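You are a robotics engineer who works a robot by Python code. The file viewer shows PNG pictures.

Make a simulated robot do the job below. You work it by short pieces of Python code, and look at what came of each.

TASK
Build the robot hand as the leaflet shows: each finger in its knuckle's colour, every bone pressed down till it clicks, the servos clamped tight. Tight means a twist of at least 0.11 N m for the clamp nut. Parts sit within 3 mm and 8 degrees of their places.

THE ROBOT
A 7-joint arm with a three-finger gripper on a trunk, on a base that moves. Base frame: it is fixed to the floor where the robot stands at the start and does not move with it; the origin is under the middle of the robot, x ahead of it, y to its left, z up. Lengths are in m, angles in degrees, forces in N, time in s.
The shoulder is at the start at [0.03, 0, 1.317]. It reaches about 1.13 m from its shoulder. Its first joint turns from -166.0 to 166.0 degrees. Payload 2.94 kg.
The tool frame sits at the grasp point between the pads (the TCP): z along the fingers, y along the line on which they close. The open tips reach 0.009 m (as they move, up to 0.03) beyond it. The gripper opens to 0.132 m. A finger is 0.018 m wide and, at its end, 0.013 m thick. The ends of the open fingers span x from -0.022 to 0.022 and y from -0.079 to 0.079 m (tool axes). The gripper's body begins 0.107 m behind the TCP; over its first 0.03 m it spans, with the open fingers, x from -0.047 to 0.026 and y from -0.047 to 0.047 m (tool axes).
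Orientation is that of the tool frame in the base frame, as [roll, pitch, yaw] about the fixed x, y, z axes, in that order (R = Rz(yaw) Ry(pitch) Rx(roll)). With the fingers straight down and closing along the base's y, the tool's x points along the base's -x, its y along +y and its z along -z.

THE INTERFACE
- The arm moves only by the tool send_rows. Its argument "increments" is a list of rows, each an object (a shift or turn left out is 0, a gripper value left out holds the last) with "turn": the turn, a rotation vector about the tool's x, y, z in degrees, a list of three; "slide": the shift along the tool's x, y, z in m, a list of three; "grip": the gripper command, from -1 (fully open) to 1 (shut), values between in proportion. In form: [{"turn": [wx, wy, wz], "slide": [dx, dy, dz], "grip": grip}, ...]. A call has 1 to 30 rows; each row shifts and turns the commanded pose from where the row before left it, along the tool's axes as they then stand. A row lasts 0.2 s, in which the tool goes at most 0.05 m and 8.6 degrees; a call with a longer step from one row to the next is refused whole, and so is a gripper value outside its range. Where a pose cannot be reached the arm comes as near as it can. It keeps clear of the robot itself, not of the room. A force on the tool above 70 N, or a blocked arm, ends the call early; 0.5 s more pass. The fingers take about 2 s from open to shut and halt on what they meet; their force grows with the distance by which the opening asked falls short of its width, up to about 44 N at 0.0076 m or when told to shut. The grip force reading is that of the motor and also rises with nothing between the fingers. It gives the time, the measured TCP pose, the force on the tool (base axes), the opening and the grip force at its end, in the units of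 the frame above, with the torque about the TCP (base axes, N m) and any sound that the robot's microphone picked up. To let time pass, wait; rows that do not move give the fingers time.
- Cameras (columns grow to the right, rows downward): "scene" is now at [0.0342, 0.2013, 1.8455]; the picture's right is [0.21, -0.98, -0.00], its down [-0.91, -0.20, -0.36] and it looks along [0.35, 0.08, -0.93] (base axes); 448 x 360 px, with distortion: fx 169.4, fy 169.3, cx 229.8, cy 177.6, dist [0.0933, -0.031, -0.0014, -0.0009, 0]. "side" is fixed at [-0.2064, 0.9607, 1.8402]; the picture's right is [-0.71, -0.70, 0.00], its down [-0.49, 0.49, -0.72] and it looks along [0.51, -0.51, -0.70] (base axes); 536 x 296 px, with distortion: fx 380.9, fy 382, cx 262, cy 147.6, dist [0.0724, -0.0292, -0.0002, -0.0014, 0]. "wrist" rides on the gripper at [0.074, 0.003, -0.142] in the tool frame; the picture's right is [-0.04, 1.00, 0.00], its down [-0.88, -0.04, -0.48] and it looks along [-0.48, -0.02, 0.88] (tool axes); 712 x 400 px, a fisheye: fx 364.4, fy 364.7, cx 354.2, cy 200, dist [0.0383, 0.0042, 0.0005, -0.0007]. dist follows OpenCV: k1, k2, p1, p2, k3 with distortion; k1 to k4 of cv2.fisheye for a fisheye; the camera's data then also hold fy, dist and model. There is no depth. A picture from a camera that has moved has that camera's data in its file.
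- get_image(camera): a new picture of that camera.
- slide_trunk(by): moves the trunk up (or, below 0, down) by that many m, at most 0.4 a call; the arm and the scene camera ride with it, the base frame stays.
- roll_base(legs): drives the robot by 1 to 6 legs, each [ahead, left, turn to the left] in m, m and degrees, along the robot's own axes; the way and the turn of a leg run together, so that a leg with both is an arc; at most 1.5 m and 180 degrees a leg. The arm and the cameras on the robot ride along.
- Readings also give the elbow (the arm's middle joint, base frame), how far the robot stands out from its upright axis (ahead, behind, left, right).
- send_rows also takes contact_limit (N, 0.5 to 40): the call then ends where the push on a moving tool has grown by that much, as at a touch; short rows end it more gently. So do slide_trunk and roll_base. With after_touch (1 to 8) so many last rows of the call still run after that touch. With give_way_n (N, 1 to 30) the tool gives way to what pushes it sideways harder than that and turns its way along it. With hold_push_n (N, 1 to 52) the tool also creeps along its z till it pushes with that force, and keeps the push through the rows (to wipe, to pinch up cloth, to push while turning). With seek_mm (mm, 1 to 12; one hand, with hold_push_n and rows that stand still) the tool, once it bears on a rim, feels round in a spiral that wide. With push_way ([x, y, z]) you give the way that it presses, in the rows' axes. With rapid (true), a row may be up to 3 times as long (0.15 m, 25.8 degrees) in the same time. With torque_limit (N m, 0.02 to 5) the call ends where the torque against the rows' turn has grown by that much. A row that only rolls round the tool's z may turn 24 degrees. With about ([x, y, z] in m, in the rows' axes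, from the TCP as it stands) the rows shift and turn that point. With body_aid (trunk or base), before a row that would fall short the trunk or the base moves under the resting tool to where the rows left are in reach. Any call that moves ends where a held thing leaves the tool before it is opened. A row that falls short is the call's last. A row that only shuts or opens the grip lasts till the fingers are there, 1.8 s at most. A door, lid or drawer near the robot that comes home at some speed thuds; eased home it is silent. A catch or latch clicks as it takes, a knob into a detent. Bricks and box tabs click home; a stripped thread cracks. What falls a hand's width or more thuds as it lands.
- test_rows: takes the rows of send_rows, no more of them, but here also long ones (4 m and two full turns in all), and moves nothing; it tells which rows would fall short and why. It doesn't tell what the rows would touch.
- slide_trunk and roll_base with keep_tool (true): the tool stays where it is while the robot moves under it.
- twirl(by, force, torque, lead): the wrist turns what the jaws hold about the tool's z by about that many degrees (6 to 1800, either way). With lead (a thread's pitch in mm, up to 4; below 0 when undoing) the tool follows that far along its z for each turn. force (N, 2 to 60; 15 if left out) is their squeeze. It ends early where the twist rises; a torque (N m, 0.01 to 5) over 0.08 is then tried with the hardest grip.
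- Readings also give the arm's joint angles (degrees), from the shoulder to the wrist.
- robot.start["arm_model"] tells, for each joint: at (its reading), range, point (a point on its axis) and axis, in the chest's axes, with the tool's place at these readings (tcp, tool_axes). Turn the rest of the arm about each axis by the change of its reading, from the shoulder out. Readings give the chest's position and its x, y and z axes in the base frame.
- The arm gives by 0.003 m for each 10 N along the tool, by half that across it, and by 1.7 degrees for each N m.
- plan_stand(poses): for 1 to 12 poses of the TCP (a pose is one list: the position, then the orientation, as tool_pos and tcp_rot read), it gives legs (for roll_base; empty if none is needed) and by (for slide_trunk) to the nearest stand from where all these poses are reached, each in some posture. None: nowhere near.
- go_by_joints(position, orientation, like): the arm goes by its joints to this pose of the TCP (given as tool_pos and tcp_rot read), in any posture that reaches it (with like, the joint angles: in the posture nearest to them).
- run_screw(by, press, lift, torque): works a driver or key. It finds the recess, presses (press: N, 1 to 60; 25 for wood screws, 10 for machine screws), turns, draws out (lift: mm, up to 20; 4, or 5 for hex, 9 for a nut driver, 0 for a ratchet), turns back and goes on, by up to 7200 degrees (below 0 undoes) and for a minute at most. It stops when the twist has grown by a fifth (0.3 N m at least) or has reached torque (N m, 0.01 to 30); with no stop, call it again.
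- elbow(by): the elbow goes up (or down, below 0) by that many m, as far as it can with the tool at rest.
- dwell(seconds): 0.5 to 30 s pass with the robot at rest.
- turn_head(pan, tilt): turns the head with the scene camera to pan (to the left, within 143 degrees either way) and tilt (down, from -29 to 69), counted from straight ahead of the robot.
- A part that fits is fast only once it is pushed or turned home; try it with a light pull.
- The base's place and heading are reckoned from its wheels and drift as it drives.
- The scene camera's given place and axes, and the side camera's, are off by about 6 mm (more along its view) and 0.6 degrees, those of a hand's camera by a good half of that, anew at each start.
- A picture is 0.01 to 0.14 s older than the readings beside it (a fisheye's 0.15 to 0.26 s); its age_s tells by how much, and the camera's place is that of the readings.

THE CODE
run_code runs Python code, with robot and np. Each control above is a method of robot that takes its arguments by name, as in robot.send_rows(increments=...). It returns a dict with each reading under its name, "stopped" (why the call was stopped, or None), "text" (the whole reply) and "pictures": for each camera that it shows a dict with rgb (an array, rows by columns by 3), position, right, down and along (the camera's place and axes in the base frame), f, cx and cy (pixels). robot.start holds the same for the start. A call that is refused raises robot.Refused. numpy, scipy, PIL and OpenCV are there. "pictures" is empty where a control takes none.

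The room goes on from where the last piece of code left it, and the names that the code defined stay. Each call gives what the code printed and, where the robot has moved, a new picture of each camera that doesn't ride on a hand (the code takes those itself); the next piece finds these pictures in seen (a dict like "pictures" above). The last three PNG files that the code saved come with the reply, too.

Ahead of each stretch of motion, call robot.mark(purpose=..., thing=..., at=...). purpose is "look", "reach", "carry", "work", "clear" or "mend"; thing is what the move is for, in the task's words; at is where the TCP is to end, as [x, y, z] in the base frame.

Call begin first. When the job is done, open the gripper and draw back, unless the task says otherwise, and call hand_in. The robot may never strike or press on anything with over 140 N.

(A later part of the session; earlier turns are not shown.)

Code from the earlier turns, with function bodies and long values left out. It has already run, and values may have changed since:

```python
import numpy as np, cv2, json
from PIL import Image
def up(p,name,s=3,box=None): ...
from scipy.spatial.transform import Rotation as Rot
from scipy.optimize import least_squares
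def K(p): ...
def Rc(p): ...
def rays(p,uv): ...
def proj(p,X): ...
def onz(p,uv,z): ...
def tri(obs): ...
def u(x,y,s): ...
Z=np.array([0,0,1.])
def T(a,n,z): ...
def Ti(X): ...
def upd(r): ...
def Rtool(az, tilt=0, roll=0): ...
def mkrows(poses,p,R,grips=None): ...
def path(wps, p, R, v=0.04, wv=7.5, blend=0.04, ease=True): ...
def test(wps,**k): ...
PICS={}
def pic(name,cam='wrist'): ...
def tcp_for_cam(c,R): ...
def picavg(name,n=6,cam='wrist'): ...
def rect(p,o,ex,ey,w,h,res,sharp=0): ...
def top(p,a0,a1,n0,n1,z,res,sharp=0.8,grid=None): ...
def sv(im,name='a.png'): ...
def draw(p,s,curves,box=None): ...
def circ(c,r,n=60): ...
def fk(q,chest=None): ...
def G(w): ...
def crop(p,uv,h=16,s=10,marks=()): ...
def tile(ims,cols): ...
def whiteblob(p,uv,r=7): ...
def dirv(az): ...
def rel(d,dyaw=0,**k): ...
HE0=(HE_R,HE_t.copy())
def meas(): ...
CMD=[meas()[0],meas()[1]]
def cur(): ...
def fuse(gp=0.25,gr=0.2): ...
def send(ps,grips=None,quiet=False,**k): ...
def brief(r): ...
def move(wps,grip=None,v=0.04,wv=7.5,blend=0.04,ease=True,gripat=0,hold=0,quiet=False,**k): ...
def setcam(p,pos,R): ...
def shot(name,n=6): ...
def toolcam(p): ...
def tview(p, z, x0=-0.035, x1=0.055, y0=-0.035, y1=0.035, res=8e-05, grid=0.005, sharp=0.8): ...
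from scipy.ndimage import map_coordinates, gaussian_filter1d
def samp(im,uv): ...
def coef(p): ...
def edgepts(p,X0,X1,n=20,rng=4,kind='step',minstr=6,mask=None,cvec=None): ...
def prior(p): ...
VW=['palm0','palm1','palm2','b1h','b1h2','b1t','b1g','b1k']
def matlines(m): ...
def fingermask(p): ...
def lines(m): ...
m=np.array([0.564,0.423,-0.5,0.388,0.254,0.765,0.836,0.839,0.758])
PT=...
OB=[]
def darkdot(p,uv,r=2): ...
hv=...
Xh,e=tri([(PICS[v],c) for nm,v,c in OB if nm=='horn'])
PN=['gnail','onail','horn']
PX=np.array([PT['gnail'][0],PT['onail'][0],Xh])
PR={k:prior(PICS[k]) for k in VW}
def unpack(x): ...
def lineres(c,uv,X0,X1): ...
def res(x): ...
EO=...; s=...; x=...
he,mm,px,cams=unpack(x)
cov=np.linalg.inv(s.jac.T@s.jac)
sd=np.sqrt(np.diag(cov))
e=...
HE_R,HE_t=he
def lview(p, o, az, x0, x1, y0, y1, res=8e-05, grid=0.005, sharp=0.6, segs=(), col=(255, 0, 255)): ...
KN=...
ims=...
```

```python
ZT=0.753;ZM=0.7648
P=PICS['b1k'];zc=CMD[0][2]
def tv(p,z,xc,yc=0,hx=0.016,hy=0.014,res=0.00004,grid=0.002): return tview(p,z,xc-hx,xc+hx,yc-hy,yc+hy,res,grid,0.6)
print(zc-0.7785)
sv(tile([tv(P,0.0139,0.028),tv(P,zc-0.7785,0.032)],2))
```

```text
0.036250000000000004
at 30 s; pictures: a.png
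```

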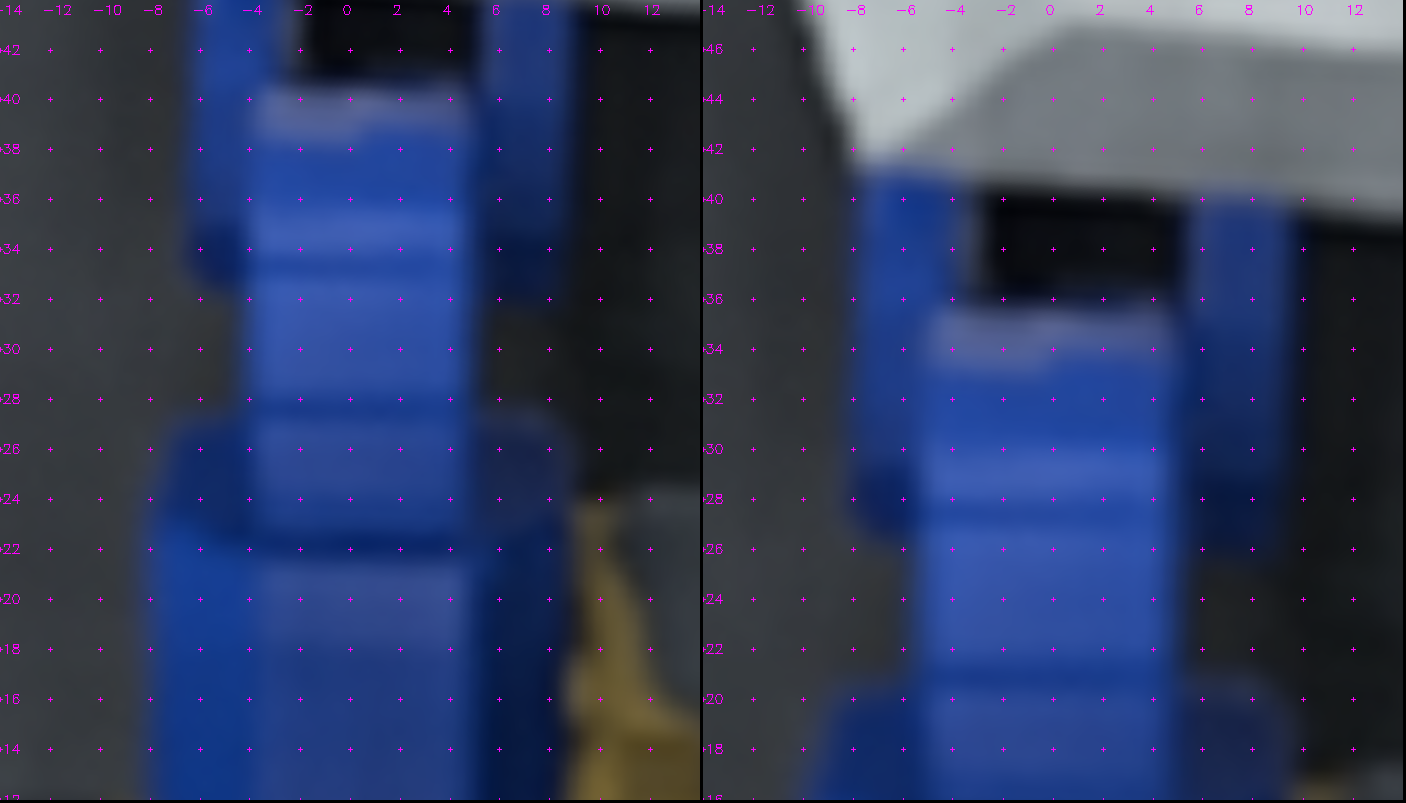

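```python
COL={'blue':np.array([-1,-0.2,1.2]),'green':np.array([-1,1.3,-0.3]),'yellow':np.array([0.6,0.6,-1.2]),'red':np.array([1.2,-0.7,-0.5]),'orange':np.array([1.1,0,-1.1]),'purple':np.array([0.3,-1.2,0.9])}
def prof(p,o,az,xs,ys):
    X=o+xs[:,None,None]*dirv(az)+ys[None,:,None]*dirv(az+90)
    uv=proj(p,X.reshape(-1,3)).reshape(len(xs),len(ys),2);return samp(coef(p),uv)
def peak(t,g,lo,hi):
    i=np.nonzero((t>=lo)&(t<=hi))[0];j=i[g[i].argmax()]
    if j in(0,len(t)-1): return t[j]
    den=(g[j-1]-2*g[j]+g[j+1]);return t[j]+(t[1]-t[0])*np.clip(0.5*(g[j-1]-g[j+1])/den if den<0 else 0,-1,1)
def forkfit(p,o,az,col,xr=(-0.006,0.003),w=0.0089,gi=0.0046):
    xs=np.linspace(xr[0],xr[1],19);ys=np.arange(-0.015,0.015,0.00005)
    v=prof(p,o,az,xs,ys)@COL[col];g=gaussian_filter1d(v,4,axis=1,order=1);E=[]
    for row in g: E.append([peak(ys,row,-w-0.0015,-w+0.0015),peak(ys,-row,-gi-0.0015,-gi+0.0015),peak(ys,row,gi-0.0015,gi+0.0015),peak(ys,-row,w-0.0015,w+0.0015)])
    E=np.array(E);fits=[np.polyfit(xs,E[:,i],1) for i in range(4)]
    ends=[]
    xs2=np.arange(0.002,0.012,0.00005)
    for sg in(-1,1):
        v=(prof(p,o,az,xs2,sg*(w+gi)/2+np.linspace(-0.001,0.001,5))@COL[col]).mean(1);ends.append(peak(xs2,-gaussian_filter1d(v,4,order=1),0.004,0.010))
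    return np.array([f[1] for f in fits])*1e3,np.degrees([f[0] for f in fits]),np.array(ends)*1e3
KN2={}
for k,(a,n,z_) in KN.items():
    off={'blue':(-0.75,2.4),'green':(0,2.3),'yellow':(0.3,1.9),'red':(0.7,1.7),'orange':(0,2.3)}[k]
    o=T(a,n,0.7785)+dirv(z_)*off[0]*1e-3+dirv(z_+90)*off[1]*1e-3;KN2[k]=(o,z_)
    for v in('palm2','b1k','palm1'):
        if (k=='orange')!=(v=='palm1'): continue
        e,an,en=forkfit(PICS[v],o,z_,k);print(k,v,e.round(2),an.round(1),en.round(2),'az',round(z_+an.mean(),1),round(z_-np.degrees((en[1]-en[0])/13.5),1))
print({k:Ti(v[0]) for k,v in KN2.items()})
print('tool az',np.degrees(np.arctan2(*(Ti(-CMD[1].apply([1,0,0]))[1::-1]))), (Rot.from_matrix(Rc(PICS['b1k']).T)*HE_R.inv()*CMD[1].inv()).as_rotvec(degrees=True))
```

```text
blue palm2 [-8.82 -4.54  4.47  8.92] [-0.7 -1.2 -0.9 -1.2] [6.17 6.58] az -20.5 -21.2
blue b1k [-8.45 -3.76  5.8   9.03] [-2.2  8.7 10.7 -1.6] [5.88 6.47] az -15.6 -22.0
green palm2 [-8.73 -4.69  4.5   8.81] [-0.2 -1.1  0.8  0.1] [6.2  6.46] az -6.1 -7.1
green b1k [-8.24 -4.23  4.77  9.11] [-1.9 -1.  -6.4 -1.1] [6.02 6.29] az -8.6 -7.2
yellow palm2 [-8.96 -4.78  4.45  8.63] [1.7 0.4 2.  1.4] [6.59 6.28] az 5.3 5.3
yellow b1k [-9.   -4.29  4.78  9.05] [-2.   1.   1.8  1.1] [6.35 5.99] az 4.5 5.5
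red palm2 [-8.96 -4.57  4.7   8.81] [-1.   0.2 -0.2  0.2] [6.64 6.45] az 18.8 19.8
red b1k [-8.31 -4.04  5.15  9.29] [-0.4  0.2  0.4  0.5] [6.45 6.31] az 19.1 19.6
orange palm1 [-9.41 -4.52  4.52  8.9 ] [-6.8 -5.1 -5.8 -4. ] [5.73 6.51] az 56.6 58.7
{'blue': array([0.6158, 0.3617, 0.7785]), 'green': array([0.625 , 0.3883, 0.7785]), 'yellow': array([0.6282, 0.4156, 0.7785]), 'red': array([0.6221, 0.442 , 0.7785]), 'orange': array([0.5625, 0.4666, 0.7785])}
tool az -19.42477593662876 [0.0033 0.034  0.3397]
at 30 s; pictures: none, as the robot has not moved
```

```python
def totool(p,X):
    R=Rot.from_matrix(Rc(p).T)*HE_R.inv();pos=p['position']-R.apply(HE_t);return R.inv().apply(X-pos),R
def azof(R): d=Ti(-R.apply([1,0,0]));return np.degrees(np.arctan2(d[1],d[0]))
o=KN2['blue'][0]+dirv(-20.8)*(-0.00025)+dirv(69.2)*0.0003
t,Rb=totool(PICS['b1k'],o);print(t,azof(Rb))
def aim(hook_t,pin_t,dyaw):
    # pose (same height) that puts the hook over the pin, both given in the present tool frame
    p,R=cur();R2=Rtool(azof(R)+dyaw);W=p+R.apply(pin_t);p2=W-R2.apply([hook_t[0],hook_t[1],pin_t[2]]);p2[2]=p[2];return p2,R2
p2,R2=aim([0.03045,0.0004],t,-1.7);print(Ti(p2),Ti(CMD[0]))
def atz(p,z): return np.array([p[0],p[1],z])
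robot.mark(purpose='work',thing='blue base bone: press it onto its knuckle',at=atz(p2,0.7947).tolist())
ps=[(atz(p2,0.8125),R2),(atz(p2,0.811),R2)]+[(atz(p2,z),R2) for z in np.arange(0.809,0.7925,-0.002)]
r=send(ps,contact_limit=6)
P=shot('b1p');sv(tile([tview(P,0.0139),tv(P,0.0139,0.028)],2))
```

```text
[0.0327 0.0007 0.0355] -19.08503188860141
[0.6439 0.3498 0.8147] [0.6462 0.3495 0.8147]
t 32.5 anz [0.643  0.3503 0.8061] cmd [0.6439 0.3498 0.8061] rot [180.0, 0.0, 121.5] F [ 3.5 -0.3 -0.8] Tq [-0.04 -0.04  0.01] gap 0.0172 gf 36.5 q [-27.0, 41.9, 16.4, 129.1, -1.1, -7.7, 86.5]
  >> stopped in row 7: the force on the tool changed by as much as was asked; the commanded pose now lies on the row's line, as far along as the tool got
at 32 s; pictures: scene, side, a.png
```

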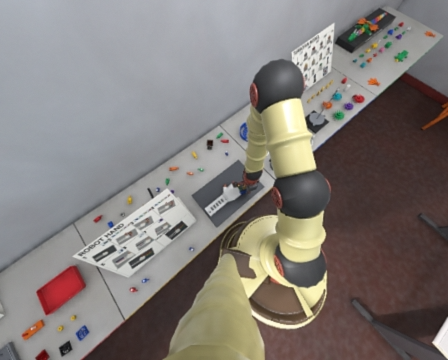

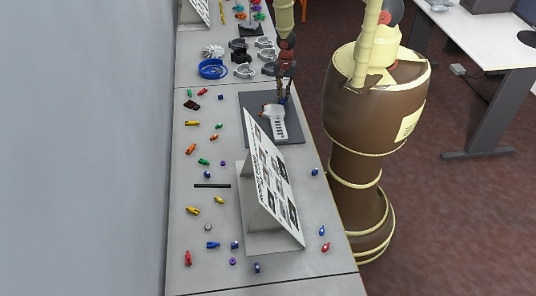

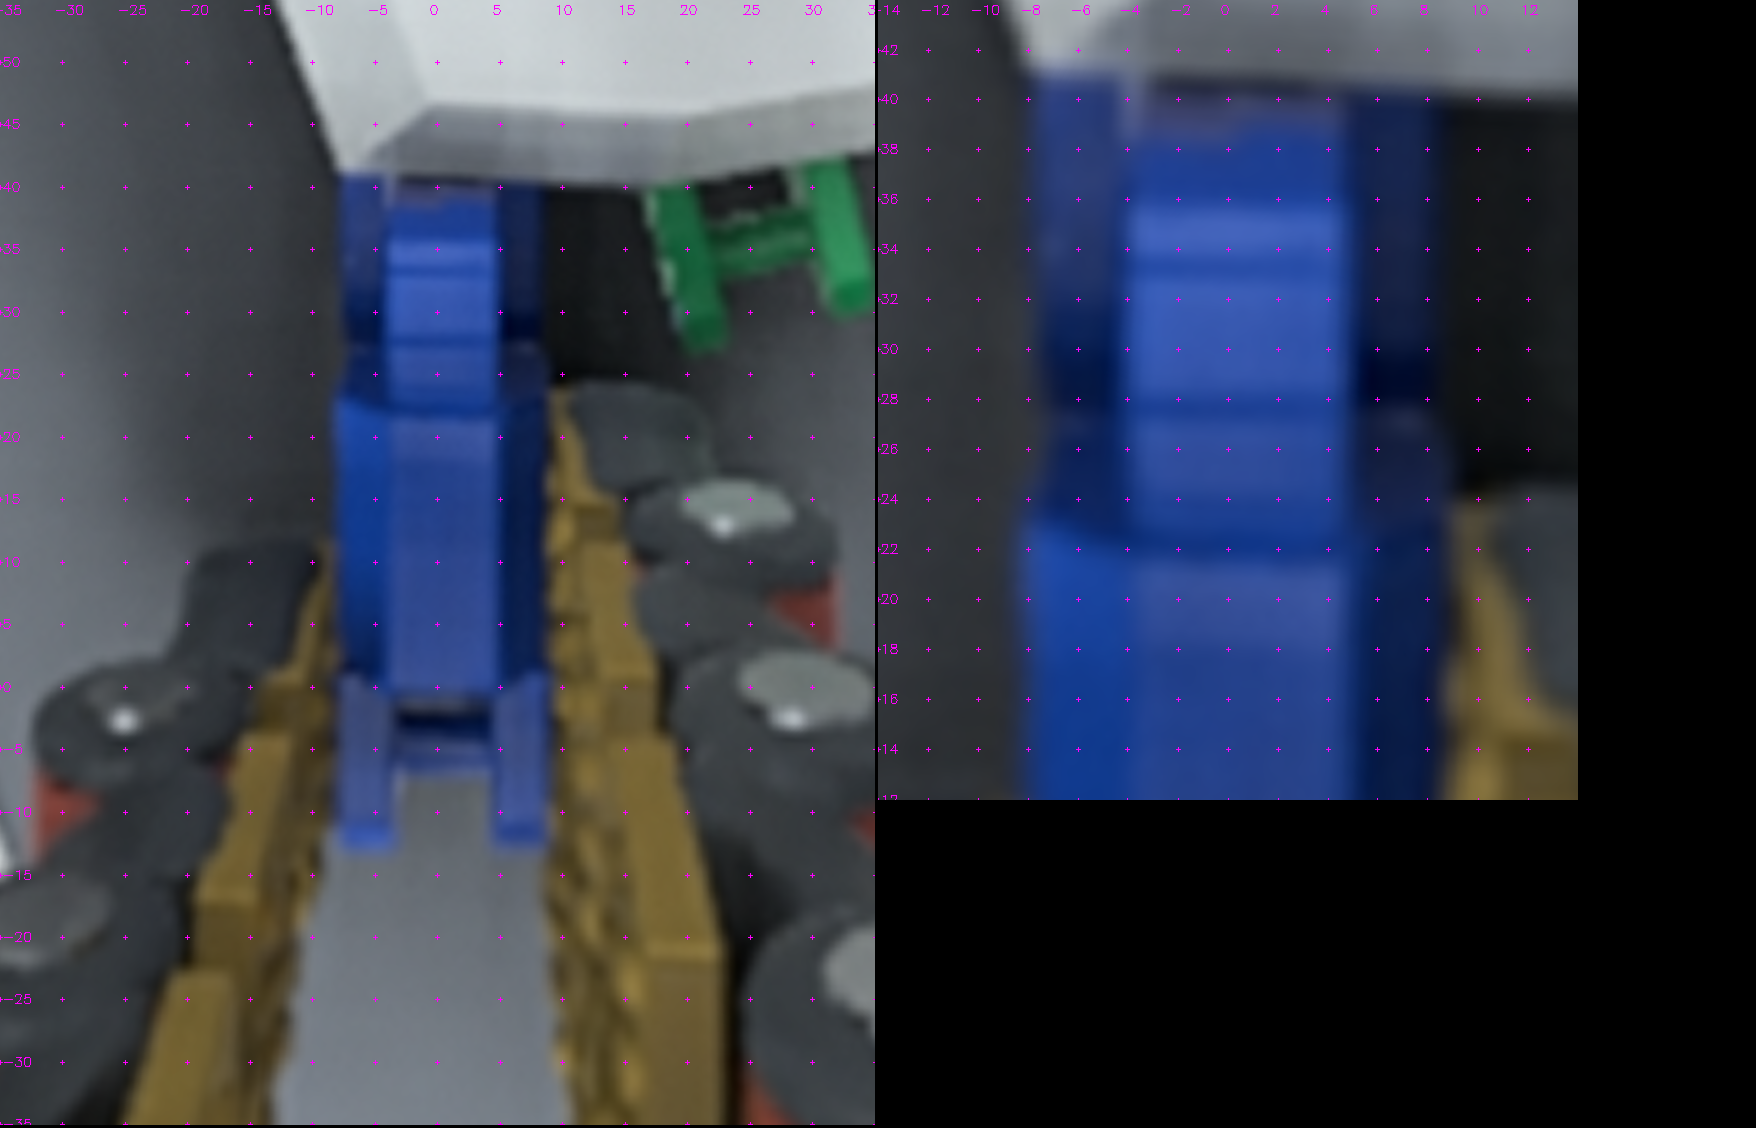

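```python
p,R=cur();p2=p+dirv(-21)*0.0007
ps=[(atz(p2,z),R) for z in np.arange(0.8045,0.7935,-0.0015)]
r=send(ps+[ps[-1]]*2,contact_limit=22)
P=shot('b1q');sv(tile([tview(P,0.0139),tv(P,0.0139,0.028)],2))
```

```text
t 34.6 anz [0.6442 0.3504 0.7944] cmd [0.6446 0.3495 0.794 ] rot [-179.9, -0.2, 121.7] F [ 5.  -1.3  5. ] Tq [-0.03 -0.07  0.05] gap 0.0172 gf 36.4 q [-26.9, 43.4, 17.0, 128.0, -1.3, -8.5, 86.5]
  >> mean force: [2.71, -4.04, 5.96]
  >> heard: snap
at 35 s; pictures: scene, side, a.png
```

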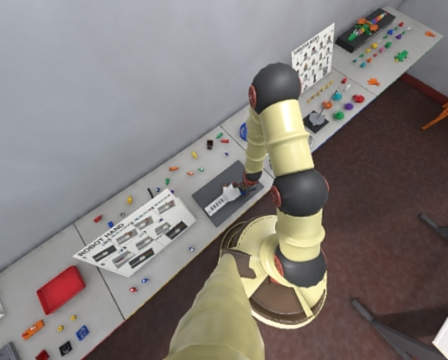

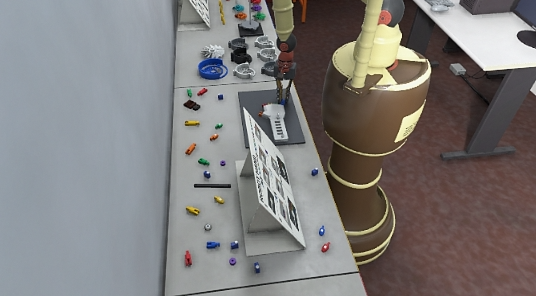

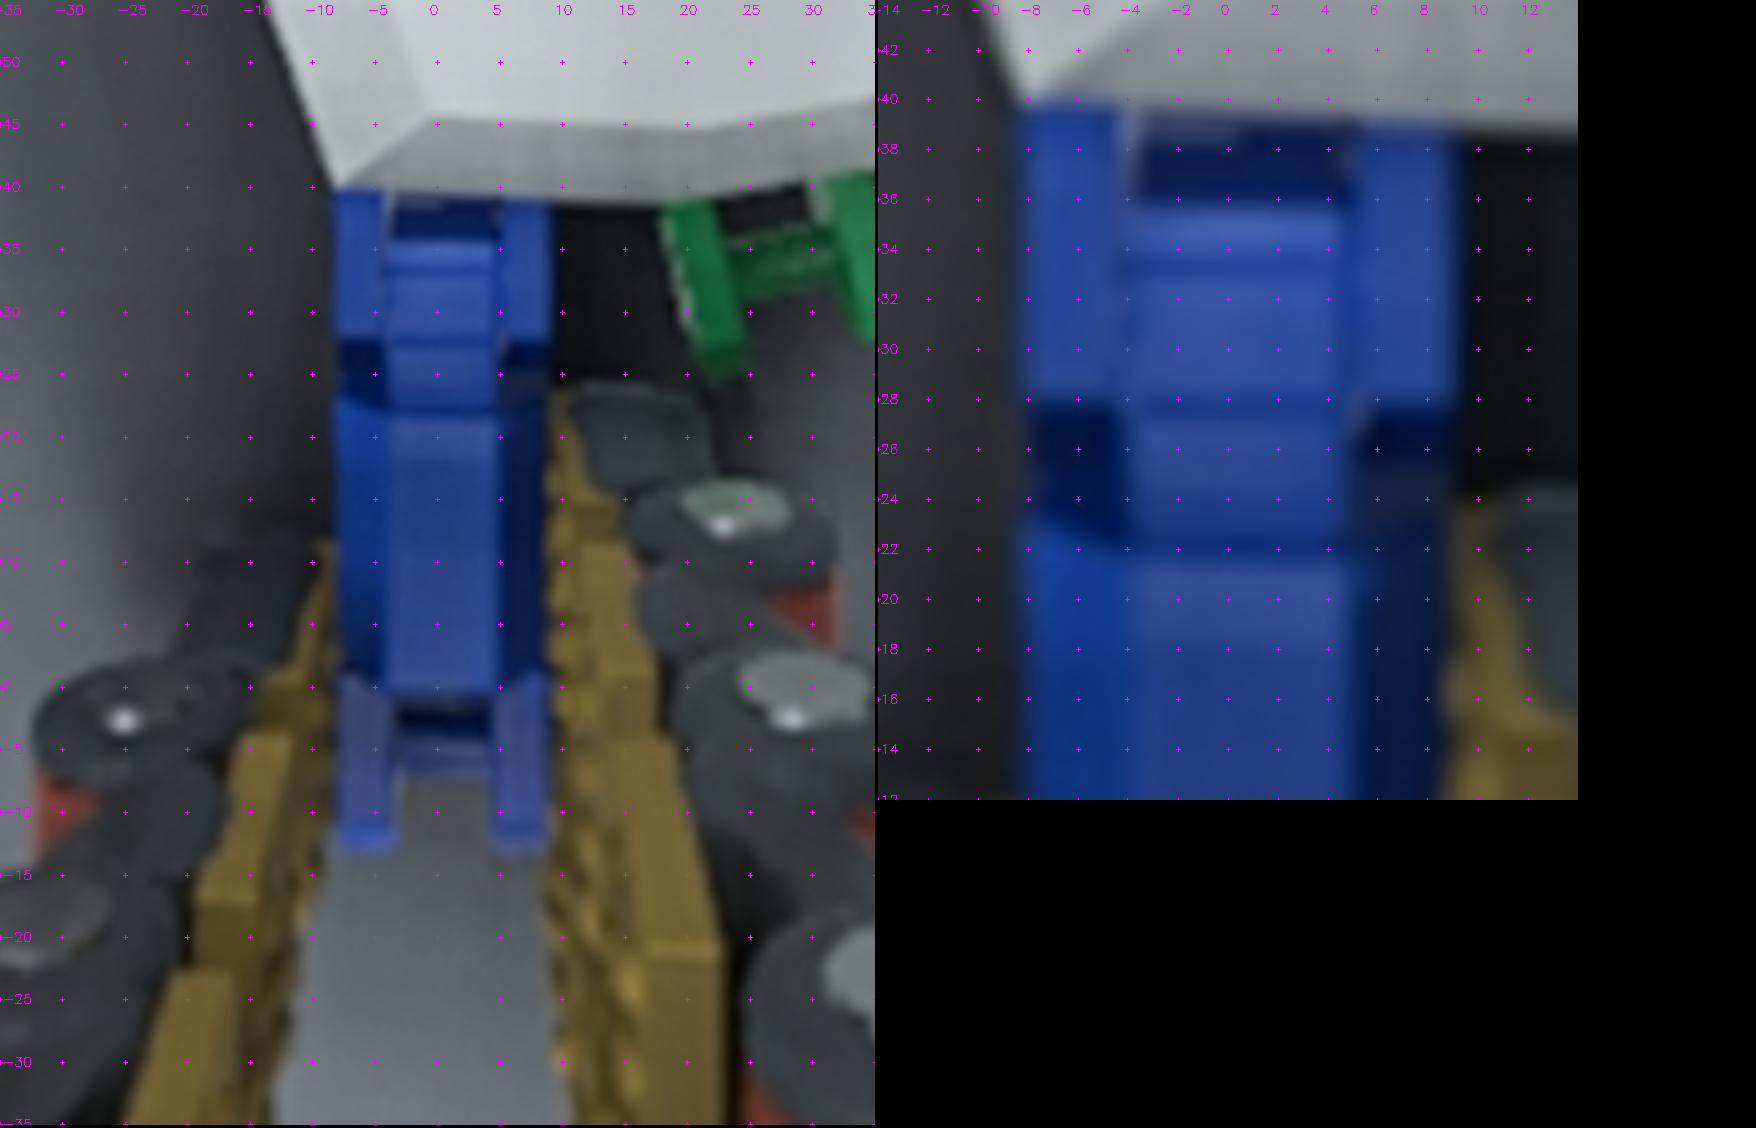

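```python
from scipy.optimize import minimize
def prism(pxz,y0,y1): return np.array([[x,y,z] for x,z in pxz for y in(y0,y1)],float)
def bonemodel(L,W=17.,H=17.,tw=8.6,gi=8.0,tip=False):
    zc=H/2-0.3;r=min(7.,zc)
    P=[prism([(-7,zc-6),(-7,zc+4),(-4.8,zc+7.4),(-2.8,zc+7.4),(-2.8,zc-6)],-tw/2,tw/2),prism([(-2.8,zc+2.4),(-2.8,zc+7.4),(2.8,zc+7.4),(2.8,zc+2.4)],-tw/2,tw/2),prism([(2.8,zc-6),(2.8,zc+7.4),(8.3,zc+7.4),(8.3,zc-6)],-tw/2,tw/2)]
    def octa(x,w,h,c=4.): return [[x,sy*y,z] for sy in(-1,1) for y,z in((w/2-c*0.7,0),(w/2,c*0.7),(w/2,h-c*0.85),(w/2-c,h))]
    if tip:
        P.append(np.array(octa(8.3,W,H)+octa(L*0.62,W,H)+[[L,sy*W*0.25,z] for sy in(-1,1) for z in(2,H*0.55)]))
    else:
        P.append(np.array(octa(8.3,W,H)+octa(L-8.5,W,H)))
        for s in(-1,1): P.append(prism([(L-8.5,zc-6.3),(L-8.5,zc+6.3),(L+3.6,zc+6.3),(L+7,zc+2.8),(L+7,zc-2.8),(L+3.6,zc-6.3)],s*gi/2,s*W/2))
        P.append(prism([(L+2.4*np.cos(t),zc+2.4*np.sin(t)) for t in np.arange(8)*np.pi/4],-gi/2,gi/2))
    return [q*1e-3 for q in P]
def place(P,a,n,az,z): 
    M=np.array([dirv(az),dirv(az+90),Z]);return [q@M+T(a,n,z) for q in P]
def render(p,P,box,ss=6):
    x0,y0,x1,y1=box;m=np.zeros(((y1-y0)*ss,(x1-x0)*ss),np.uint8)
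    for q in P:
        uv=((proj(p,q)-[x0,y0]+.5)*ss-.5);h=cv2.convexHull(np.round(uv*16).astype(np.int32));cv2.fillConvexPoly(m,h,255,cv2.LINE_8,4)
    return m
def colmask(p,col):
    im=p['rgbf'];s=im.sum(2)+25;r,g,b=[im[...,i]/s for i in range(3)]
    v={'blue':(b-r-0.03)/0.30,'green':(g-r-0.01)/0.22*(g>b*1.05),'yellow':(np.minimum(r,g*1.25)-b-0.0)/0.27*(g>r*0.62),'red':(r-g-0.01)/0.24*(g<b*1.25),'orange':(r-b)/0.32*(g<r*0.75),'purple':(np.minimum(b,r*1.5)-g-0.01)/0.16,'black':(260-s)/130+0.5}[col]
    return np.clip(v,0,1).astype(np.float32)
def fitobj(views,model,x0,col,steps,show=None,usemask=True,pad=10):
    Ds=[]
    for p in views:
        uv=proj(p,np.concatenate(model(x0)));H,W=p['rgb'].shape[:2]
        box=(max(0,int(uv[:,0].min())-pad),max(0,int(uv[:,1].min())-pad),min(W,int(uv[:,0].max())+pad),min(H,int(uv[:,1].max())+pad))
        cm=colmask(p,col)[box[1]:box[3],box[0]:box[2]];w=np.ones_like(cm)
        if usemask and p['model']=='fisheye': w=1.-fingermask(p)[box[1]:box[3],box[0]:box[2]]
        Ds.append((p,box,cm,w))
    steps=np.array(steps,float);x0=np.array(x0,float);fr=steps>0
    def full(y): x=x0.copy();x[fr]+=y*steps[fr];return x
    def rs(y,sig):
        P=model(full(y));out=[]
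        for p,box,cm,w in Ds:
            m=cv2.resize(render(p,P,box).astype(np.float32)/255,cm.shape[::-1],interpolation=cv2.INTER_AREA)
            m=np.clip(cv2.GaussianBlur(m,(0,0),0.8)*1.15,0,1)
            d=(m-cm)*w
            out.append((cv2.GaussianBlur(d,(0,0),sig) if sig else d).ravel())
        return np.concatenate(out)
    y=np.zeros(fr.sum())
    for sig,its in((4,5),(1.5,5),(0,6)):
        for it in range(its):
            r0=rs(y,sig);J=np.stack([(rs(y+e*.5,sig)-rs(y-e*.5,sig)) for e in np.eye(len(y))],1)
            y=y-np.clip(np.linalg.solve(J.T@J+1e-3*np.eye(len(y)),J.T@r0),-4,4)
    x=full(y);err=float(np.sqrt((rs(y,0)**2).mean()))
    ims=[]
    for p,box,cm,w in Ds:
        ss=8;m=render(p,model(x),box,ss);im=cv2.resize(p['rgb'][box[1]:box[3],box[0]:box[2]],None,fx=ss,fy=ss,interpolation=cv2.INTER_CUBIC)
        cs,_=cv2.findContours(m,cv2.RETR_LIST,cv2.CHAIN_APPROX_NONE);cv2.drawContours(im,cs,-1,(255,0,255),1);ims.append(im)
    return x,err,ims
def bonefn(z=ZT,**k): return lambda x: place(bonemodel(x[3],W=x[4],H=x[5],**k),x[0],x[1],x[2],z)
BST=[0.0005,0.0005,1,0.5,0,0]
EST={};allim=[]
for nm,col,x0,vs in(('blueP','blue',[0.5847,0.590,95.7,39.5,17,17],['b1h2','b1t']),('greenP','green',[0.758,0.772,8,43,17,17],['b1h','b1h2','b1t']),('yellowP','yellow',[0.552,0.742,83,46,17,17],['b1h2','palm0']),('redP','red',[0.762,0.732,-45,43,17,17],['b1h','b1h2','b1t']),('orangeP','orange',[0.417,0.755,147,43,17,17],['b1h','b1h2','b1t'])):
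    x,e,ims=fitobj([PICS[v] for v in vs],bonefn(),x0,col,[0.0005,0.0005,1,0.5,0.3,0.3]);EST[nm]=x;print(nm,x,round(e,3));allim+=ims[:2]
sv(tile(allim,4))
```

```text
blueP [ 0.585   0.5905 95.9079 37.1432 16.7365 21.7891] 0.08
greenP [ 0.7595  0.7779  6.7203 42.6786 17.2854 16.6313] 0.055
yellowP [ 0.5481  0.7453 79.6241 45.9172 16.1411 18.4412] 0.053
redP [  0.7631   0.7365 -42.5221  44.2212  18.7033  16.2721] 0.044
orangeP [  0.4088   0.7624 148.4948  42.5864  15.6995  16.858 ] 0.039
at 35 s; pictures: none, as the robot has not moved
```

View /workdir/runs/start0/a.png

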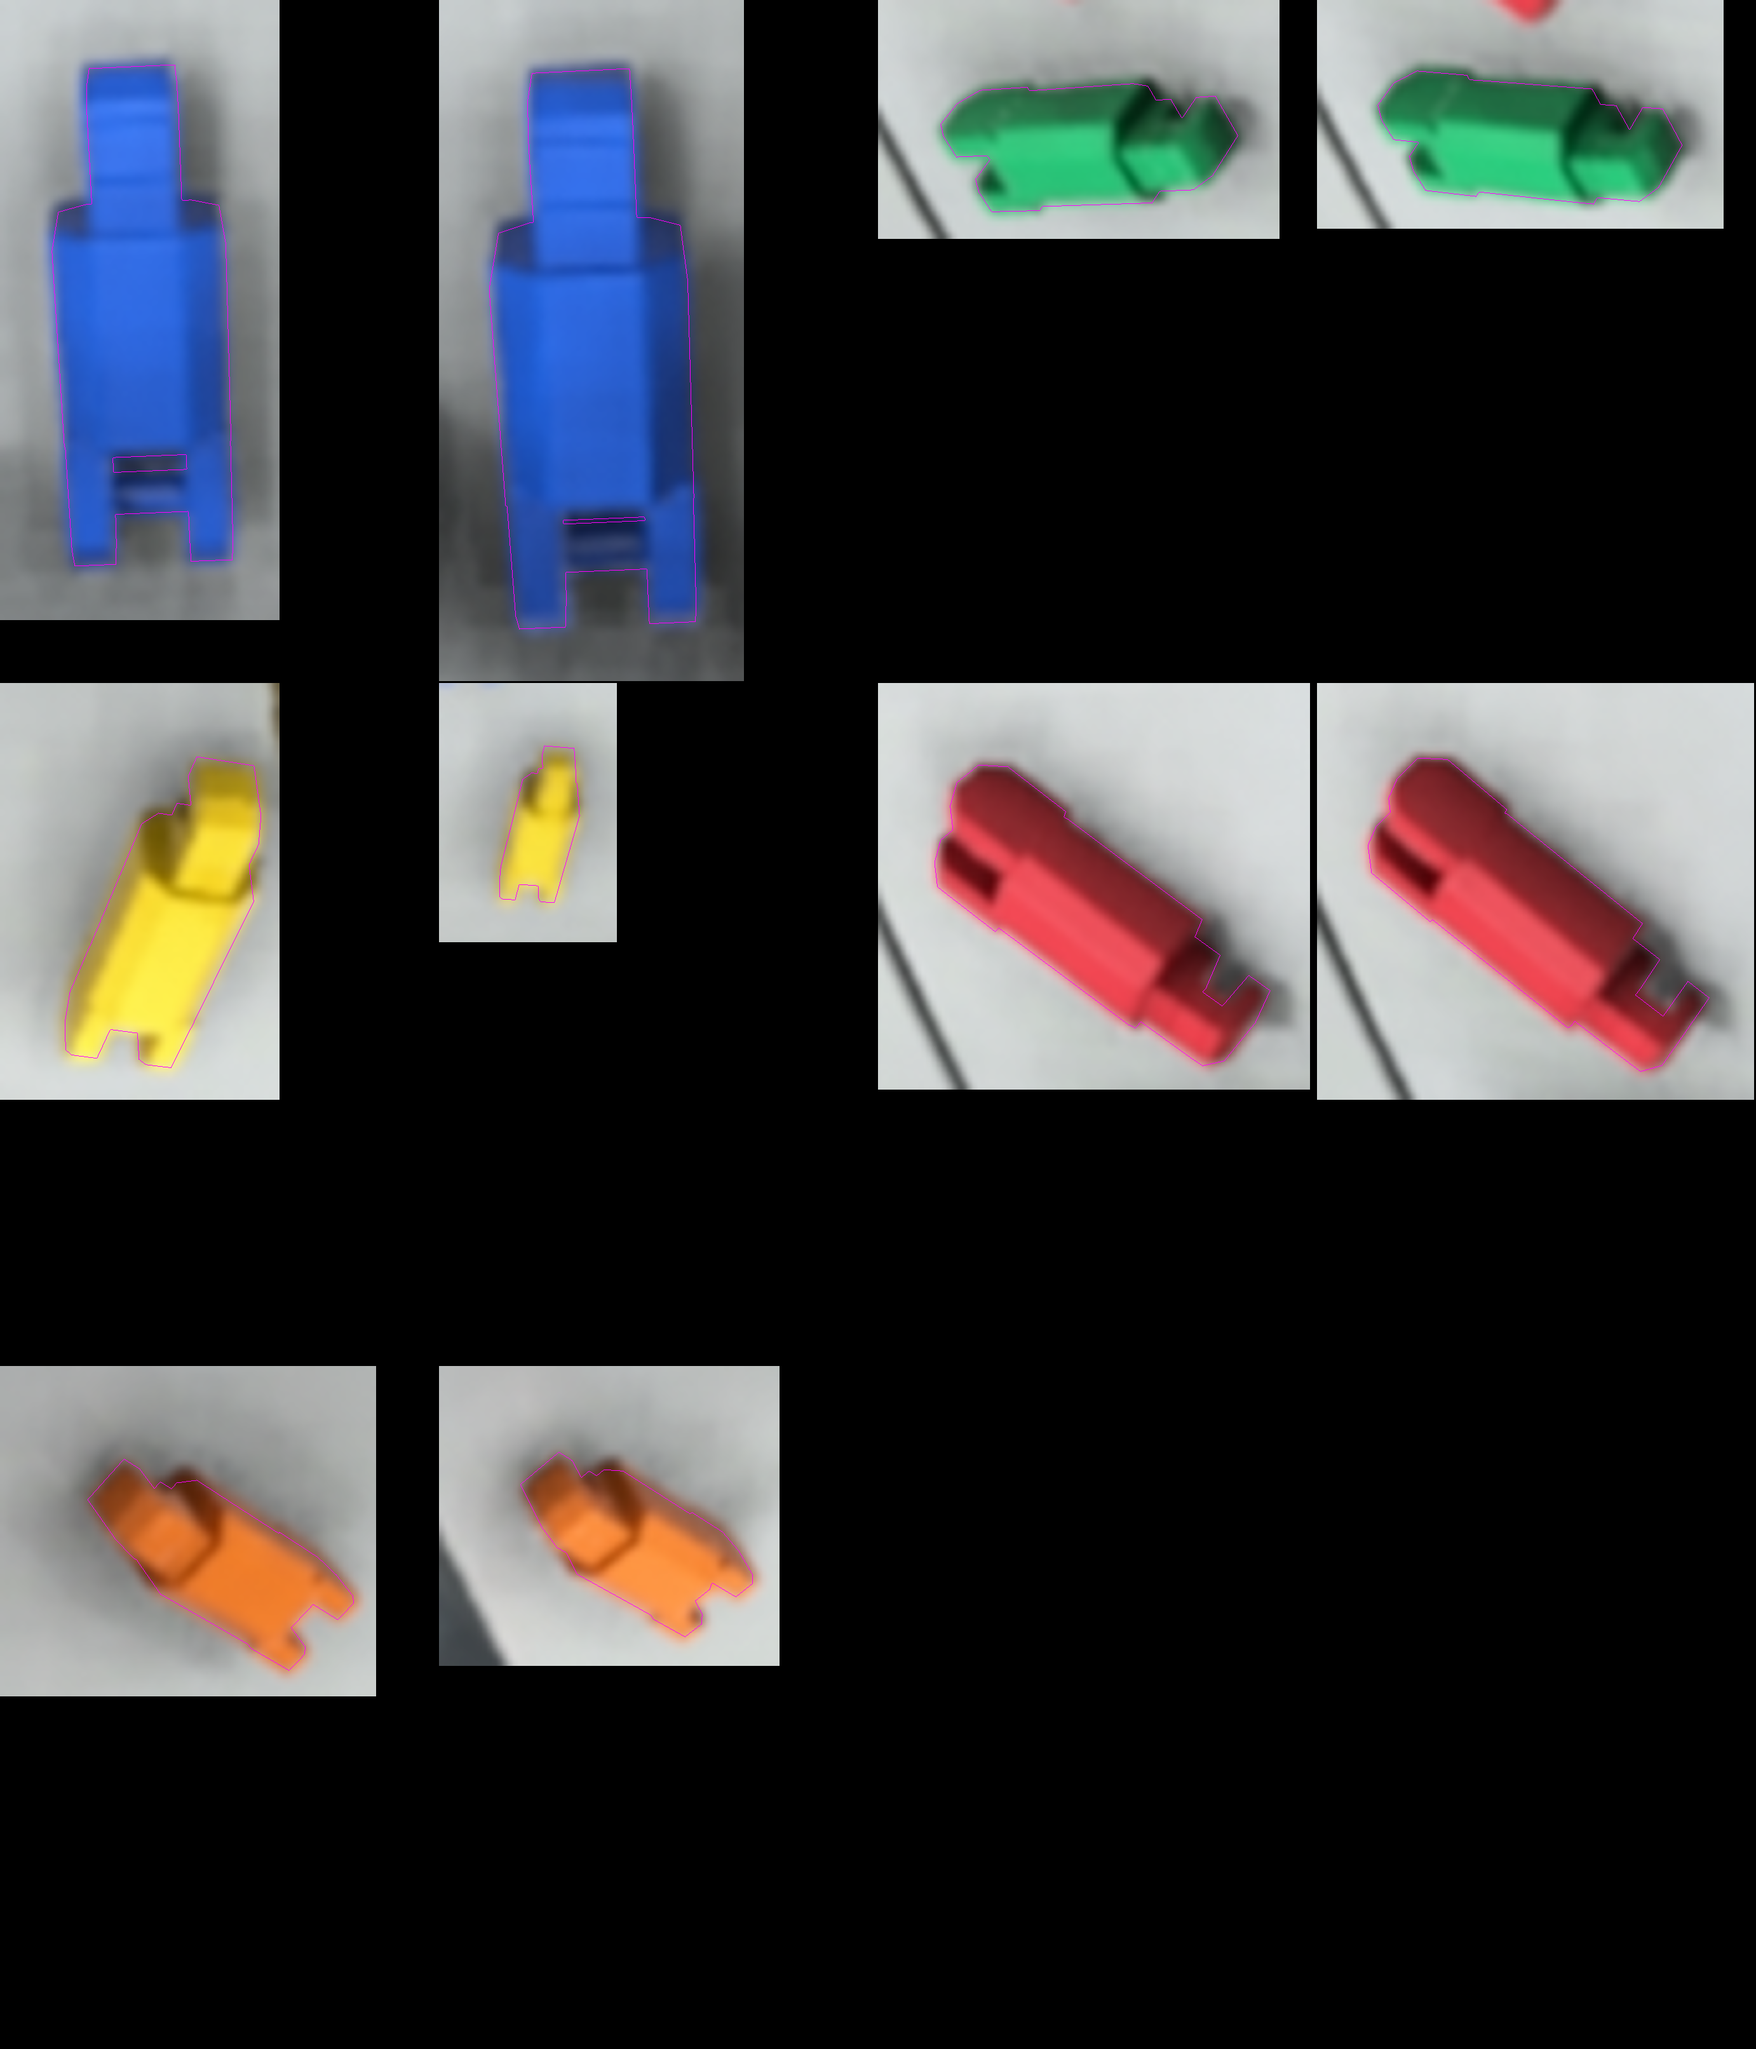

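```python
def sv(im,name='a.png'):
    s=min(1,1800/im.shape[1],1500/im.shape[0])
    if s<1: im=cv2.resize(im,None,fx=s,fy=s,interpolation=cv2.INTER_AREA)
    Image.fromarray(im).save(name)
p,R=cur();p2=p+dirv(-21)*0.0006+Z*0.003
robot.mark(purpose='work',thing='blue base bone: light pull',at=p2.tolist())
r=send([(p2,R)]*4)
```

```text
t 35.5 anz [0.6442 0.3504 0.7944] cmd [0.6451 0.3493 0.797 ] rot [-180.0, -0.2, 121.7] F [-1.2  0.9 -5.5] Tq [-0.01 -0.08 -0.01] gap 0.0172 gf 36.3 q [-26.7, 43.2, 17.1, 128.1, -1.4, -8.8, 86.5]
  >> mean force: [-0.93, 0.51, -3.21]
at 36 s; pictures: scene, side
```

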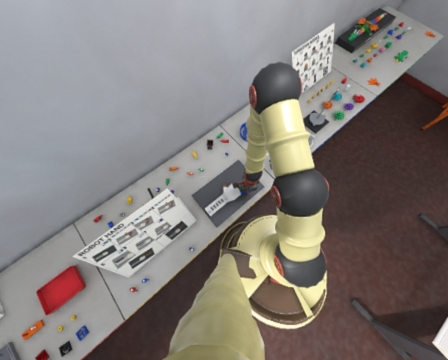

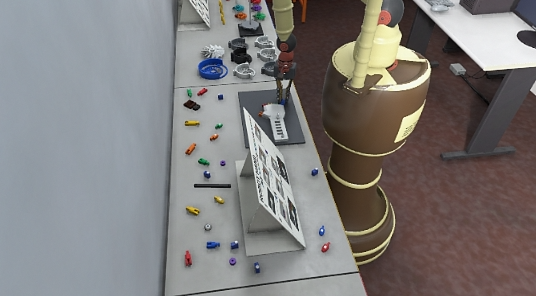

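```python
def release(w,thing):
    p,R=cur();robot.mark(purpose='clear',thing=thing,at=(p+Z*0.04).tolist())
    return send([(p,R)],[G(w)],quiet=True)
def gpose(x,s=0.032,z=0.81,yoff=0.0004):
    R=Rtool(x[2]);return T(x[0],x[1],z)-R.apply([s,yoff,0]),R
p1,R1=gpose(EST['greenP']);print(Ti(p1))
test([(cur()[0]+Z*0.05,cur()[1]),(p1+Z*0.03,R1),(p1-Z*0.027,R1)])
r=release(0.025,'blue base bone');brief(r)
p,R=cur()
robot.mark(purpose='reach',thing='green base bone',at=atz(p1,0.783).tolist())
r=move([(atz(p,0.85),R),(atz(p1,0.85),R1),(p1,R1)],grip=G(0.032),gripat=0.3,hold=2)
P=shot('gh');up(P,'b.png',2)
x,e,ims=fitobj([P],bonefn(),np.r_[EST['greenP'][:4],17.2,17],'green',BST);print(x,e);sv(ims[0])
```

```text
[0.7913 0.7812 0.81  ]
every row is in reach
t 37.4 anz [0.6442 0.3507 0.7944] cmd [0.6449 0.3496 0.7964] rot [-180.0, -0.3, 121.7] F [ 0.6 -0.3  0.4] Tq [-0.02 -0.03  0.  ] gap 0.0254 gf 0.2 q [-26.7, 43.3, 17.0, 128.0, -1.9, -8.6, 87.0]
  >> mean force: [-0.78, 0.98, -0.71]
t 39.5 anz [0.658  0.387  0.8478] cmd [0.658  0.387  0.8478] rot [179.7, 0.1, 124.1] F [-0.4  0.4  0.1] Tq [-0.01  0.01  0.02] gap 0.0254 gf 0.1 q [-27.6, 39.2, 9.9, 129.9, 0.8, 0.4, 82.7]
  >> out of reach, approached as far as the arm can: row 3 (row 3: the arm can't take that pose from this posture; short by 0.02 m and 1.0 degrees)
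Traceback (most recent call last):
  File "code30", line 14, in <module>
    x,e,ims=fitobj([P],bonefn(),np.r_[EST['greenP'][:4],17.2,17],'green',BST);print(x,e);sv(ims[0])
            ~~~~~~^^^^^^^^^^^^^^^^^^^^^^^^^^^^^^^^^^^^^^^^^^^^^^^^^^^^^^^^^^^
  File "code28", line 47, in fitobj
    r0=rs(y,sig);J=np.stack([(rs(y+e*.5,sig)-rs(y-e*.5,sig)) for e in np.eye(len(y))],1)
  File "code28", line 39, in rs
    m=cv2.resize(render(p,P,box).astype(np.float32)/255,cm.shape[::-1],interpolation=cv2.INTER_AREA)
                 ~~~~~~^^^^^^^^^
  File "code28", line 18, in render
    x0,y0,x1,y1=box;m=np.zeros(((y1-y0)*ss,(x1-x0)*ss),np.uint8)
                      ~~~~~~~~^^^^^^^^^^^^^^^^^^^^^^^^^^^^^^^^^^
ValueError: negative dimensions are not allowed
at 40 s; pictures: scene, side, b.png
```

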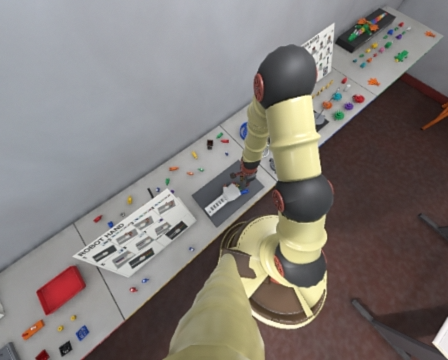

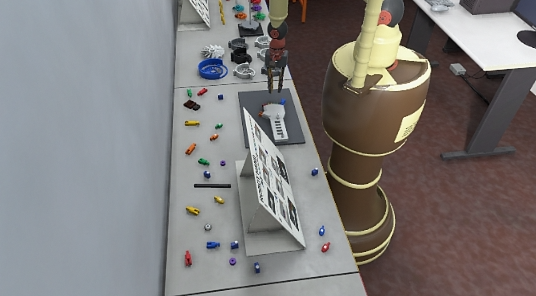

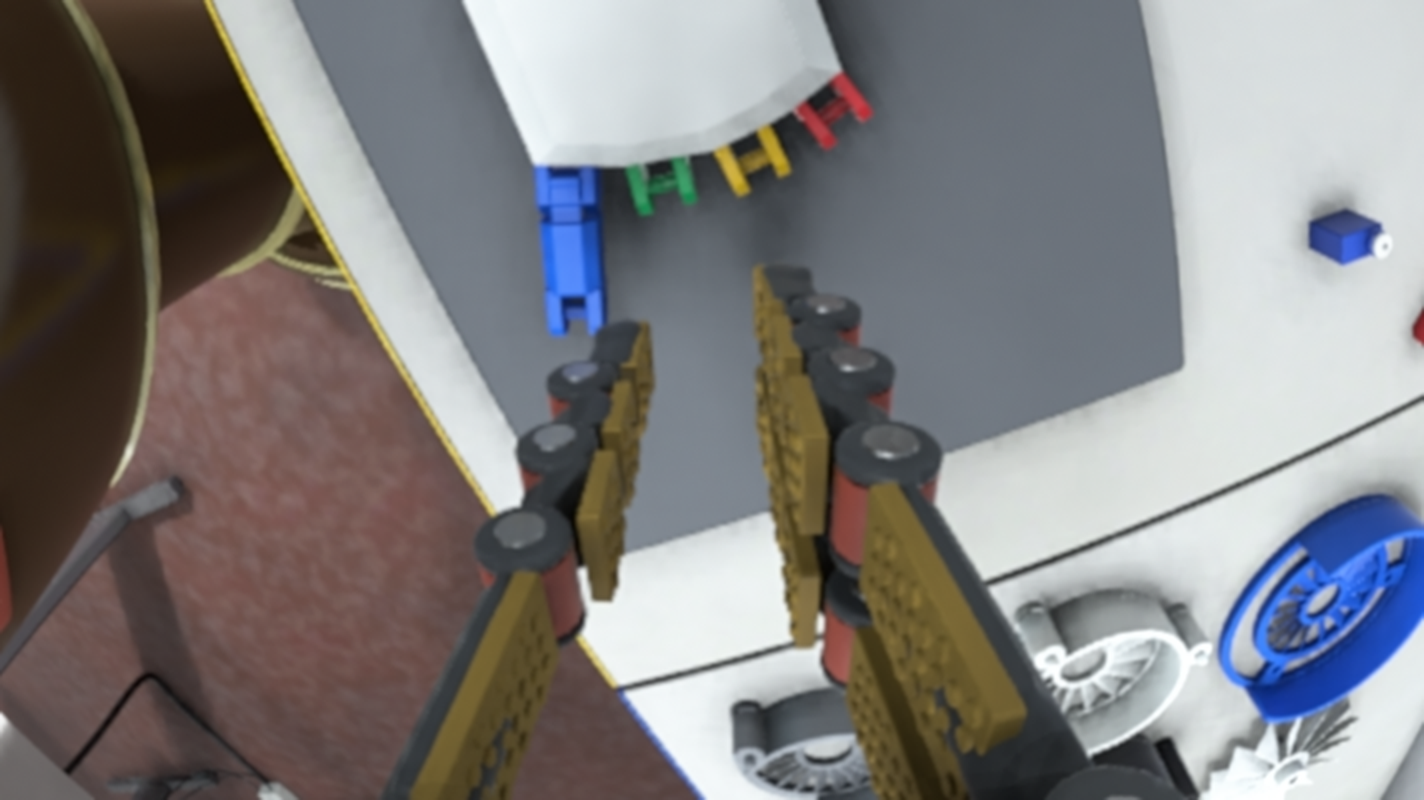

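```python
robot.mark(purpose='reach',thing='green base bone',at=atz(p1,0.783).tolist())
r=upd(robot.slide_trunk(by=-0.15,keep_tool=True));CMD[0],CMD[1]=meas();brief(r);print(r['chest position'],r['trunk travel left (down, up)'])
def trial(wps,**k):
    p,R=cur();ps=path(wps,p,R,**k);t=robot.test_rows(increments=mkrows(ps[:30],p,R))['text'];print(len(ps),t);return t.startswith('every row')
ok=trial([(atz(p1,0.85),R1),(p1,R1)])
if ok:
    r=move([(atz(p1,0.85),R1),(p1,R1)],grip=G(0.032),hold=2)
    P=shot('gh');up(P,'b.png',2)
    if not r['stopped']:
        x,e,ims=fitobj([P],bonefn(),np.r_[EST['greenP'][:4],17.2,17],'green',BST);print(x,e);sv(ims[0])
```

```text
t 42.3 anz [0.6575 0.3877 0.8493] cmd [0.6575 0.3877 0.8493] rot [179.8, 0.1, 124.1] F [ 0.2  0.2 -0.4] Tq [-0.02 -0.    0.  ] gap 0.0254 gf 0.1 q [-27.7, 19.7, 4.8, 135.3, 0.0, 19.9, 83.6]
[0.3833, -0.2684, 1.0938] [-0.156, 0.384]
13 every row is in reach
t 46.2 anz [0.7906 0.7822 0.8091] cmd [0.7911 0.7815 0.8098] rot [180.0, -0.1, 149.6] F [ 0.3 -0.2  0. ] Tq [ 0.02  0.   -0.02] gap 0.032 gf 0.1 q [-31.0, 67.7, -7.5, 59.9, 0.1, 59.3, 61.4]
  >> mean force: [-0.01, -0.04, -0.09]
[ 0.7578  0.7755  8.0955 45.1722 17.2    17.    ] 0.0983118170563716
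at 46 s; pictures: scene, side, b.png, a.png
```

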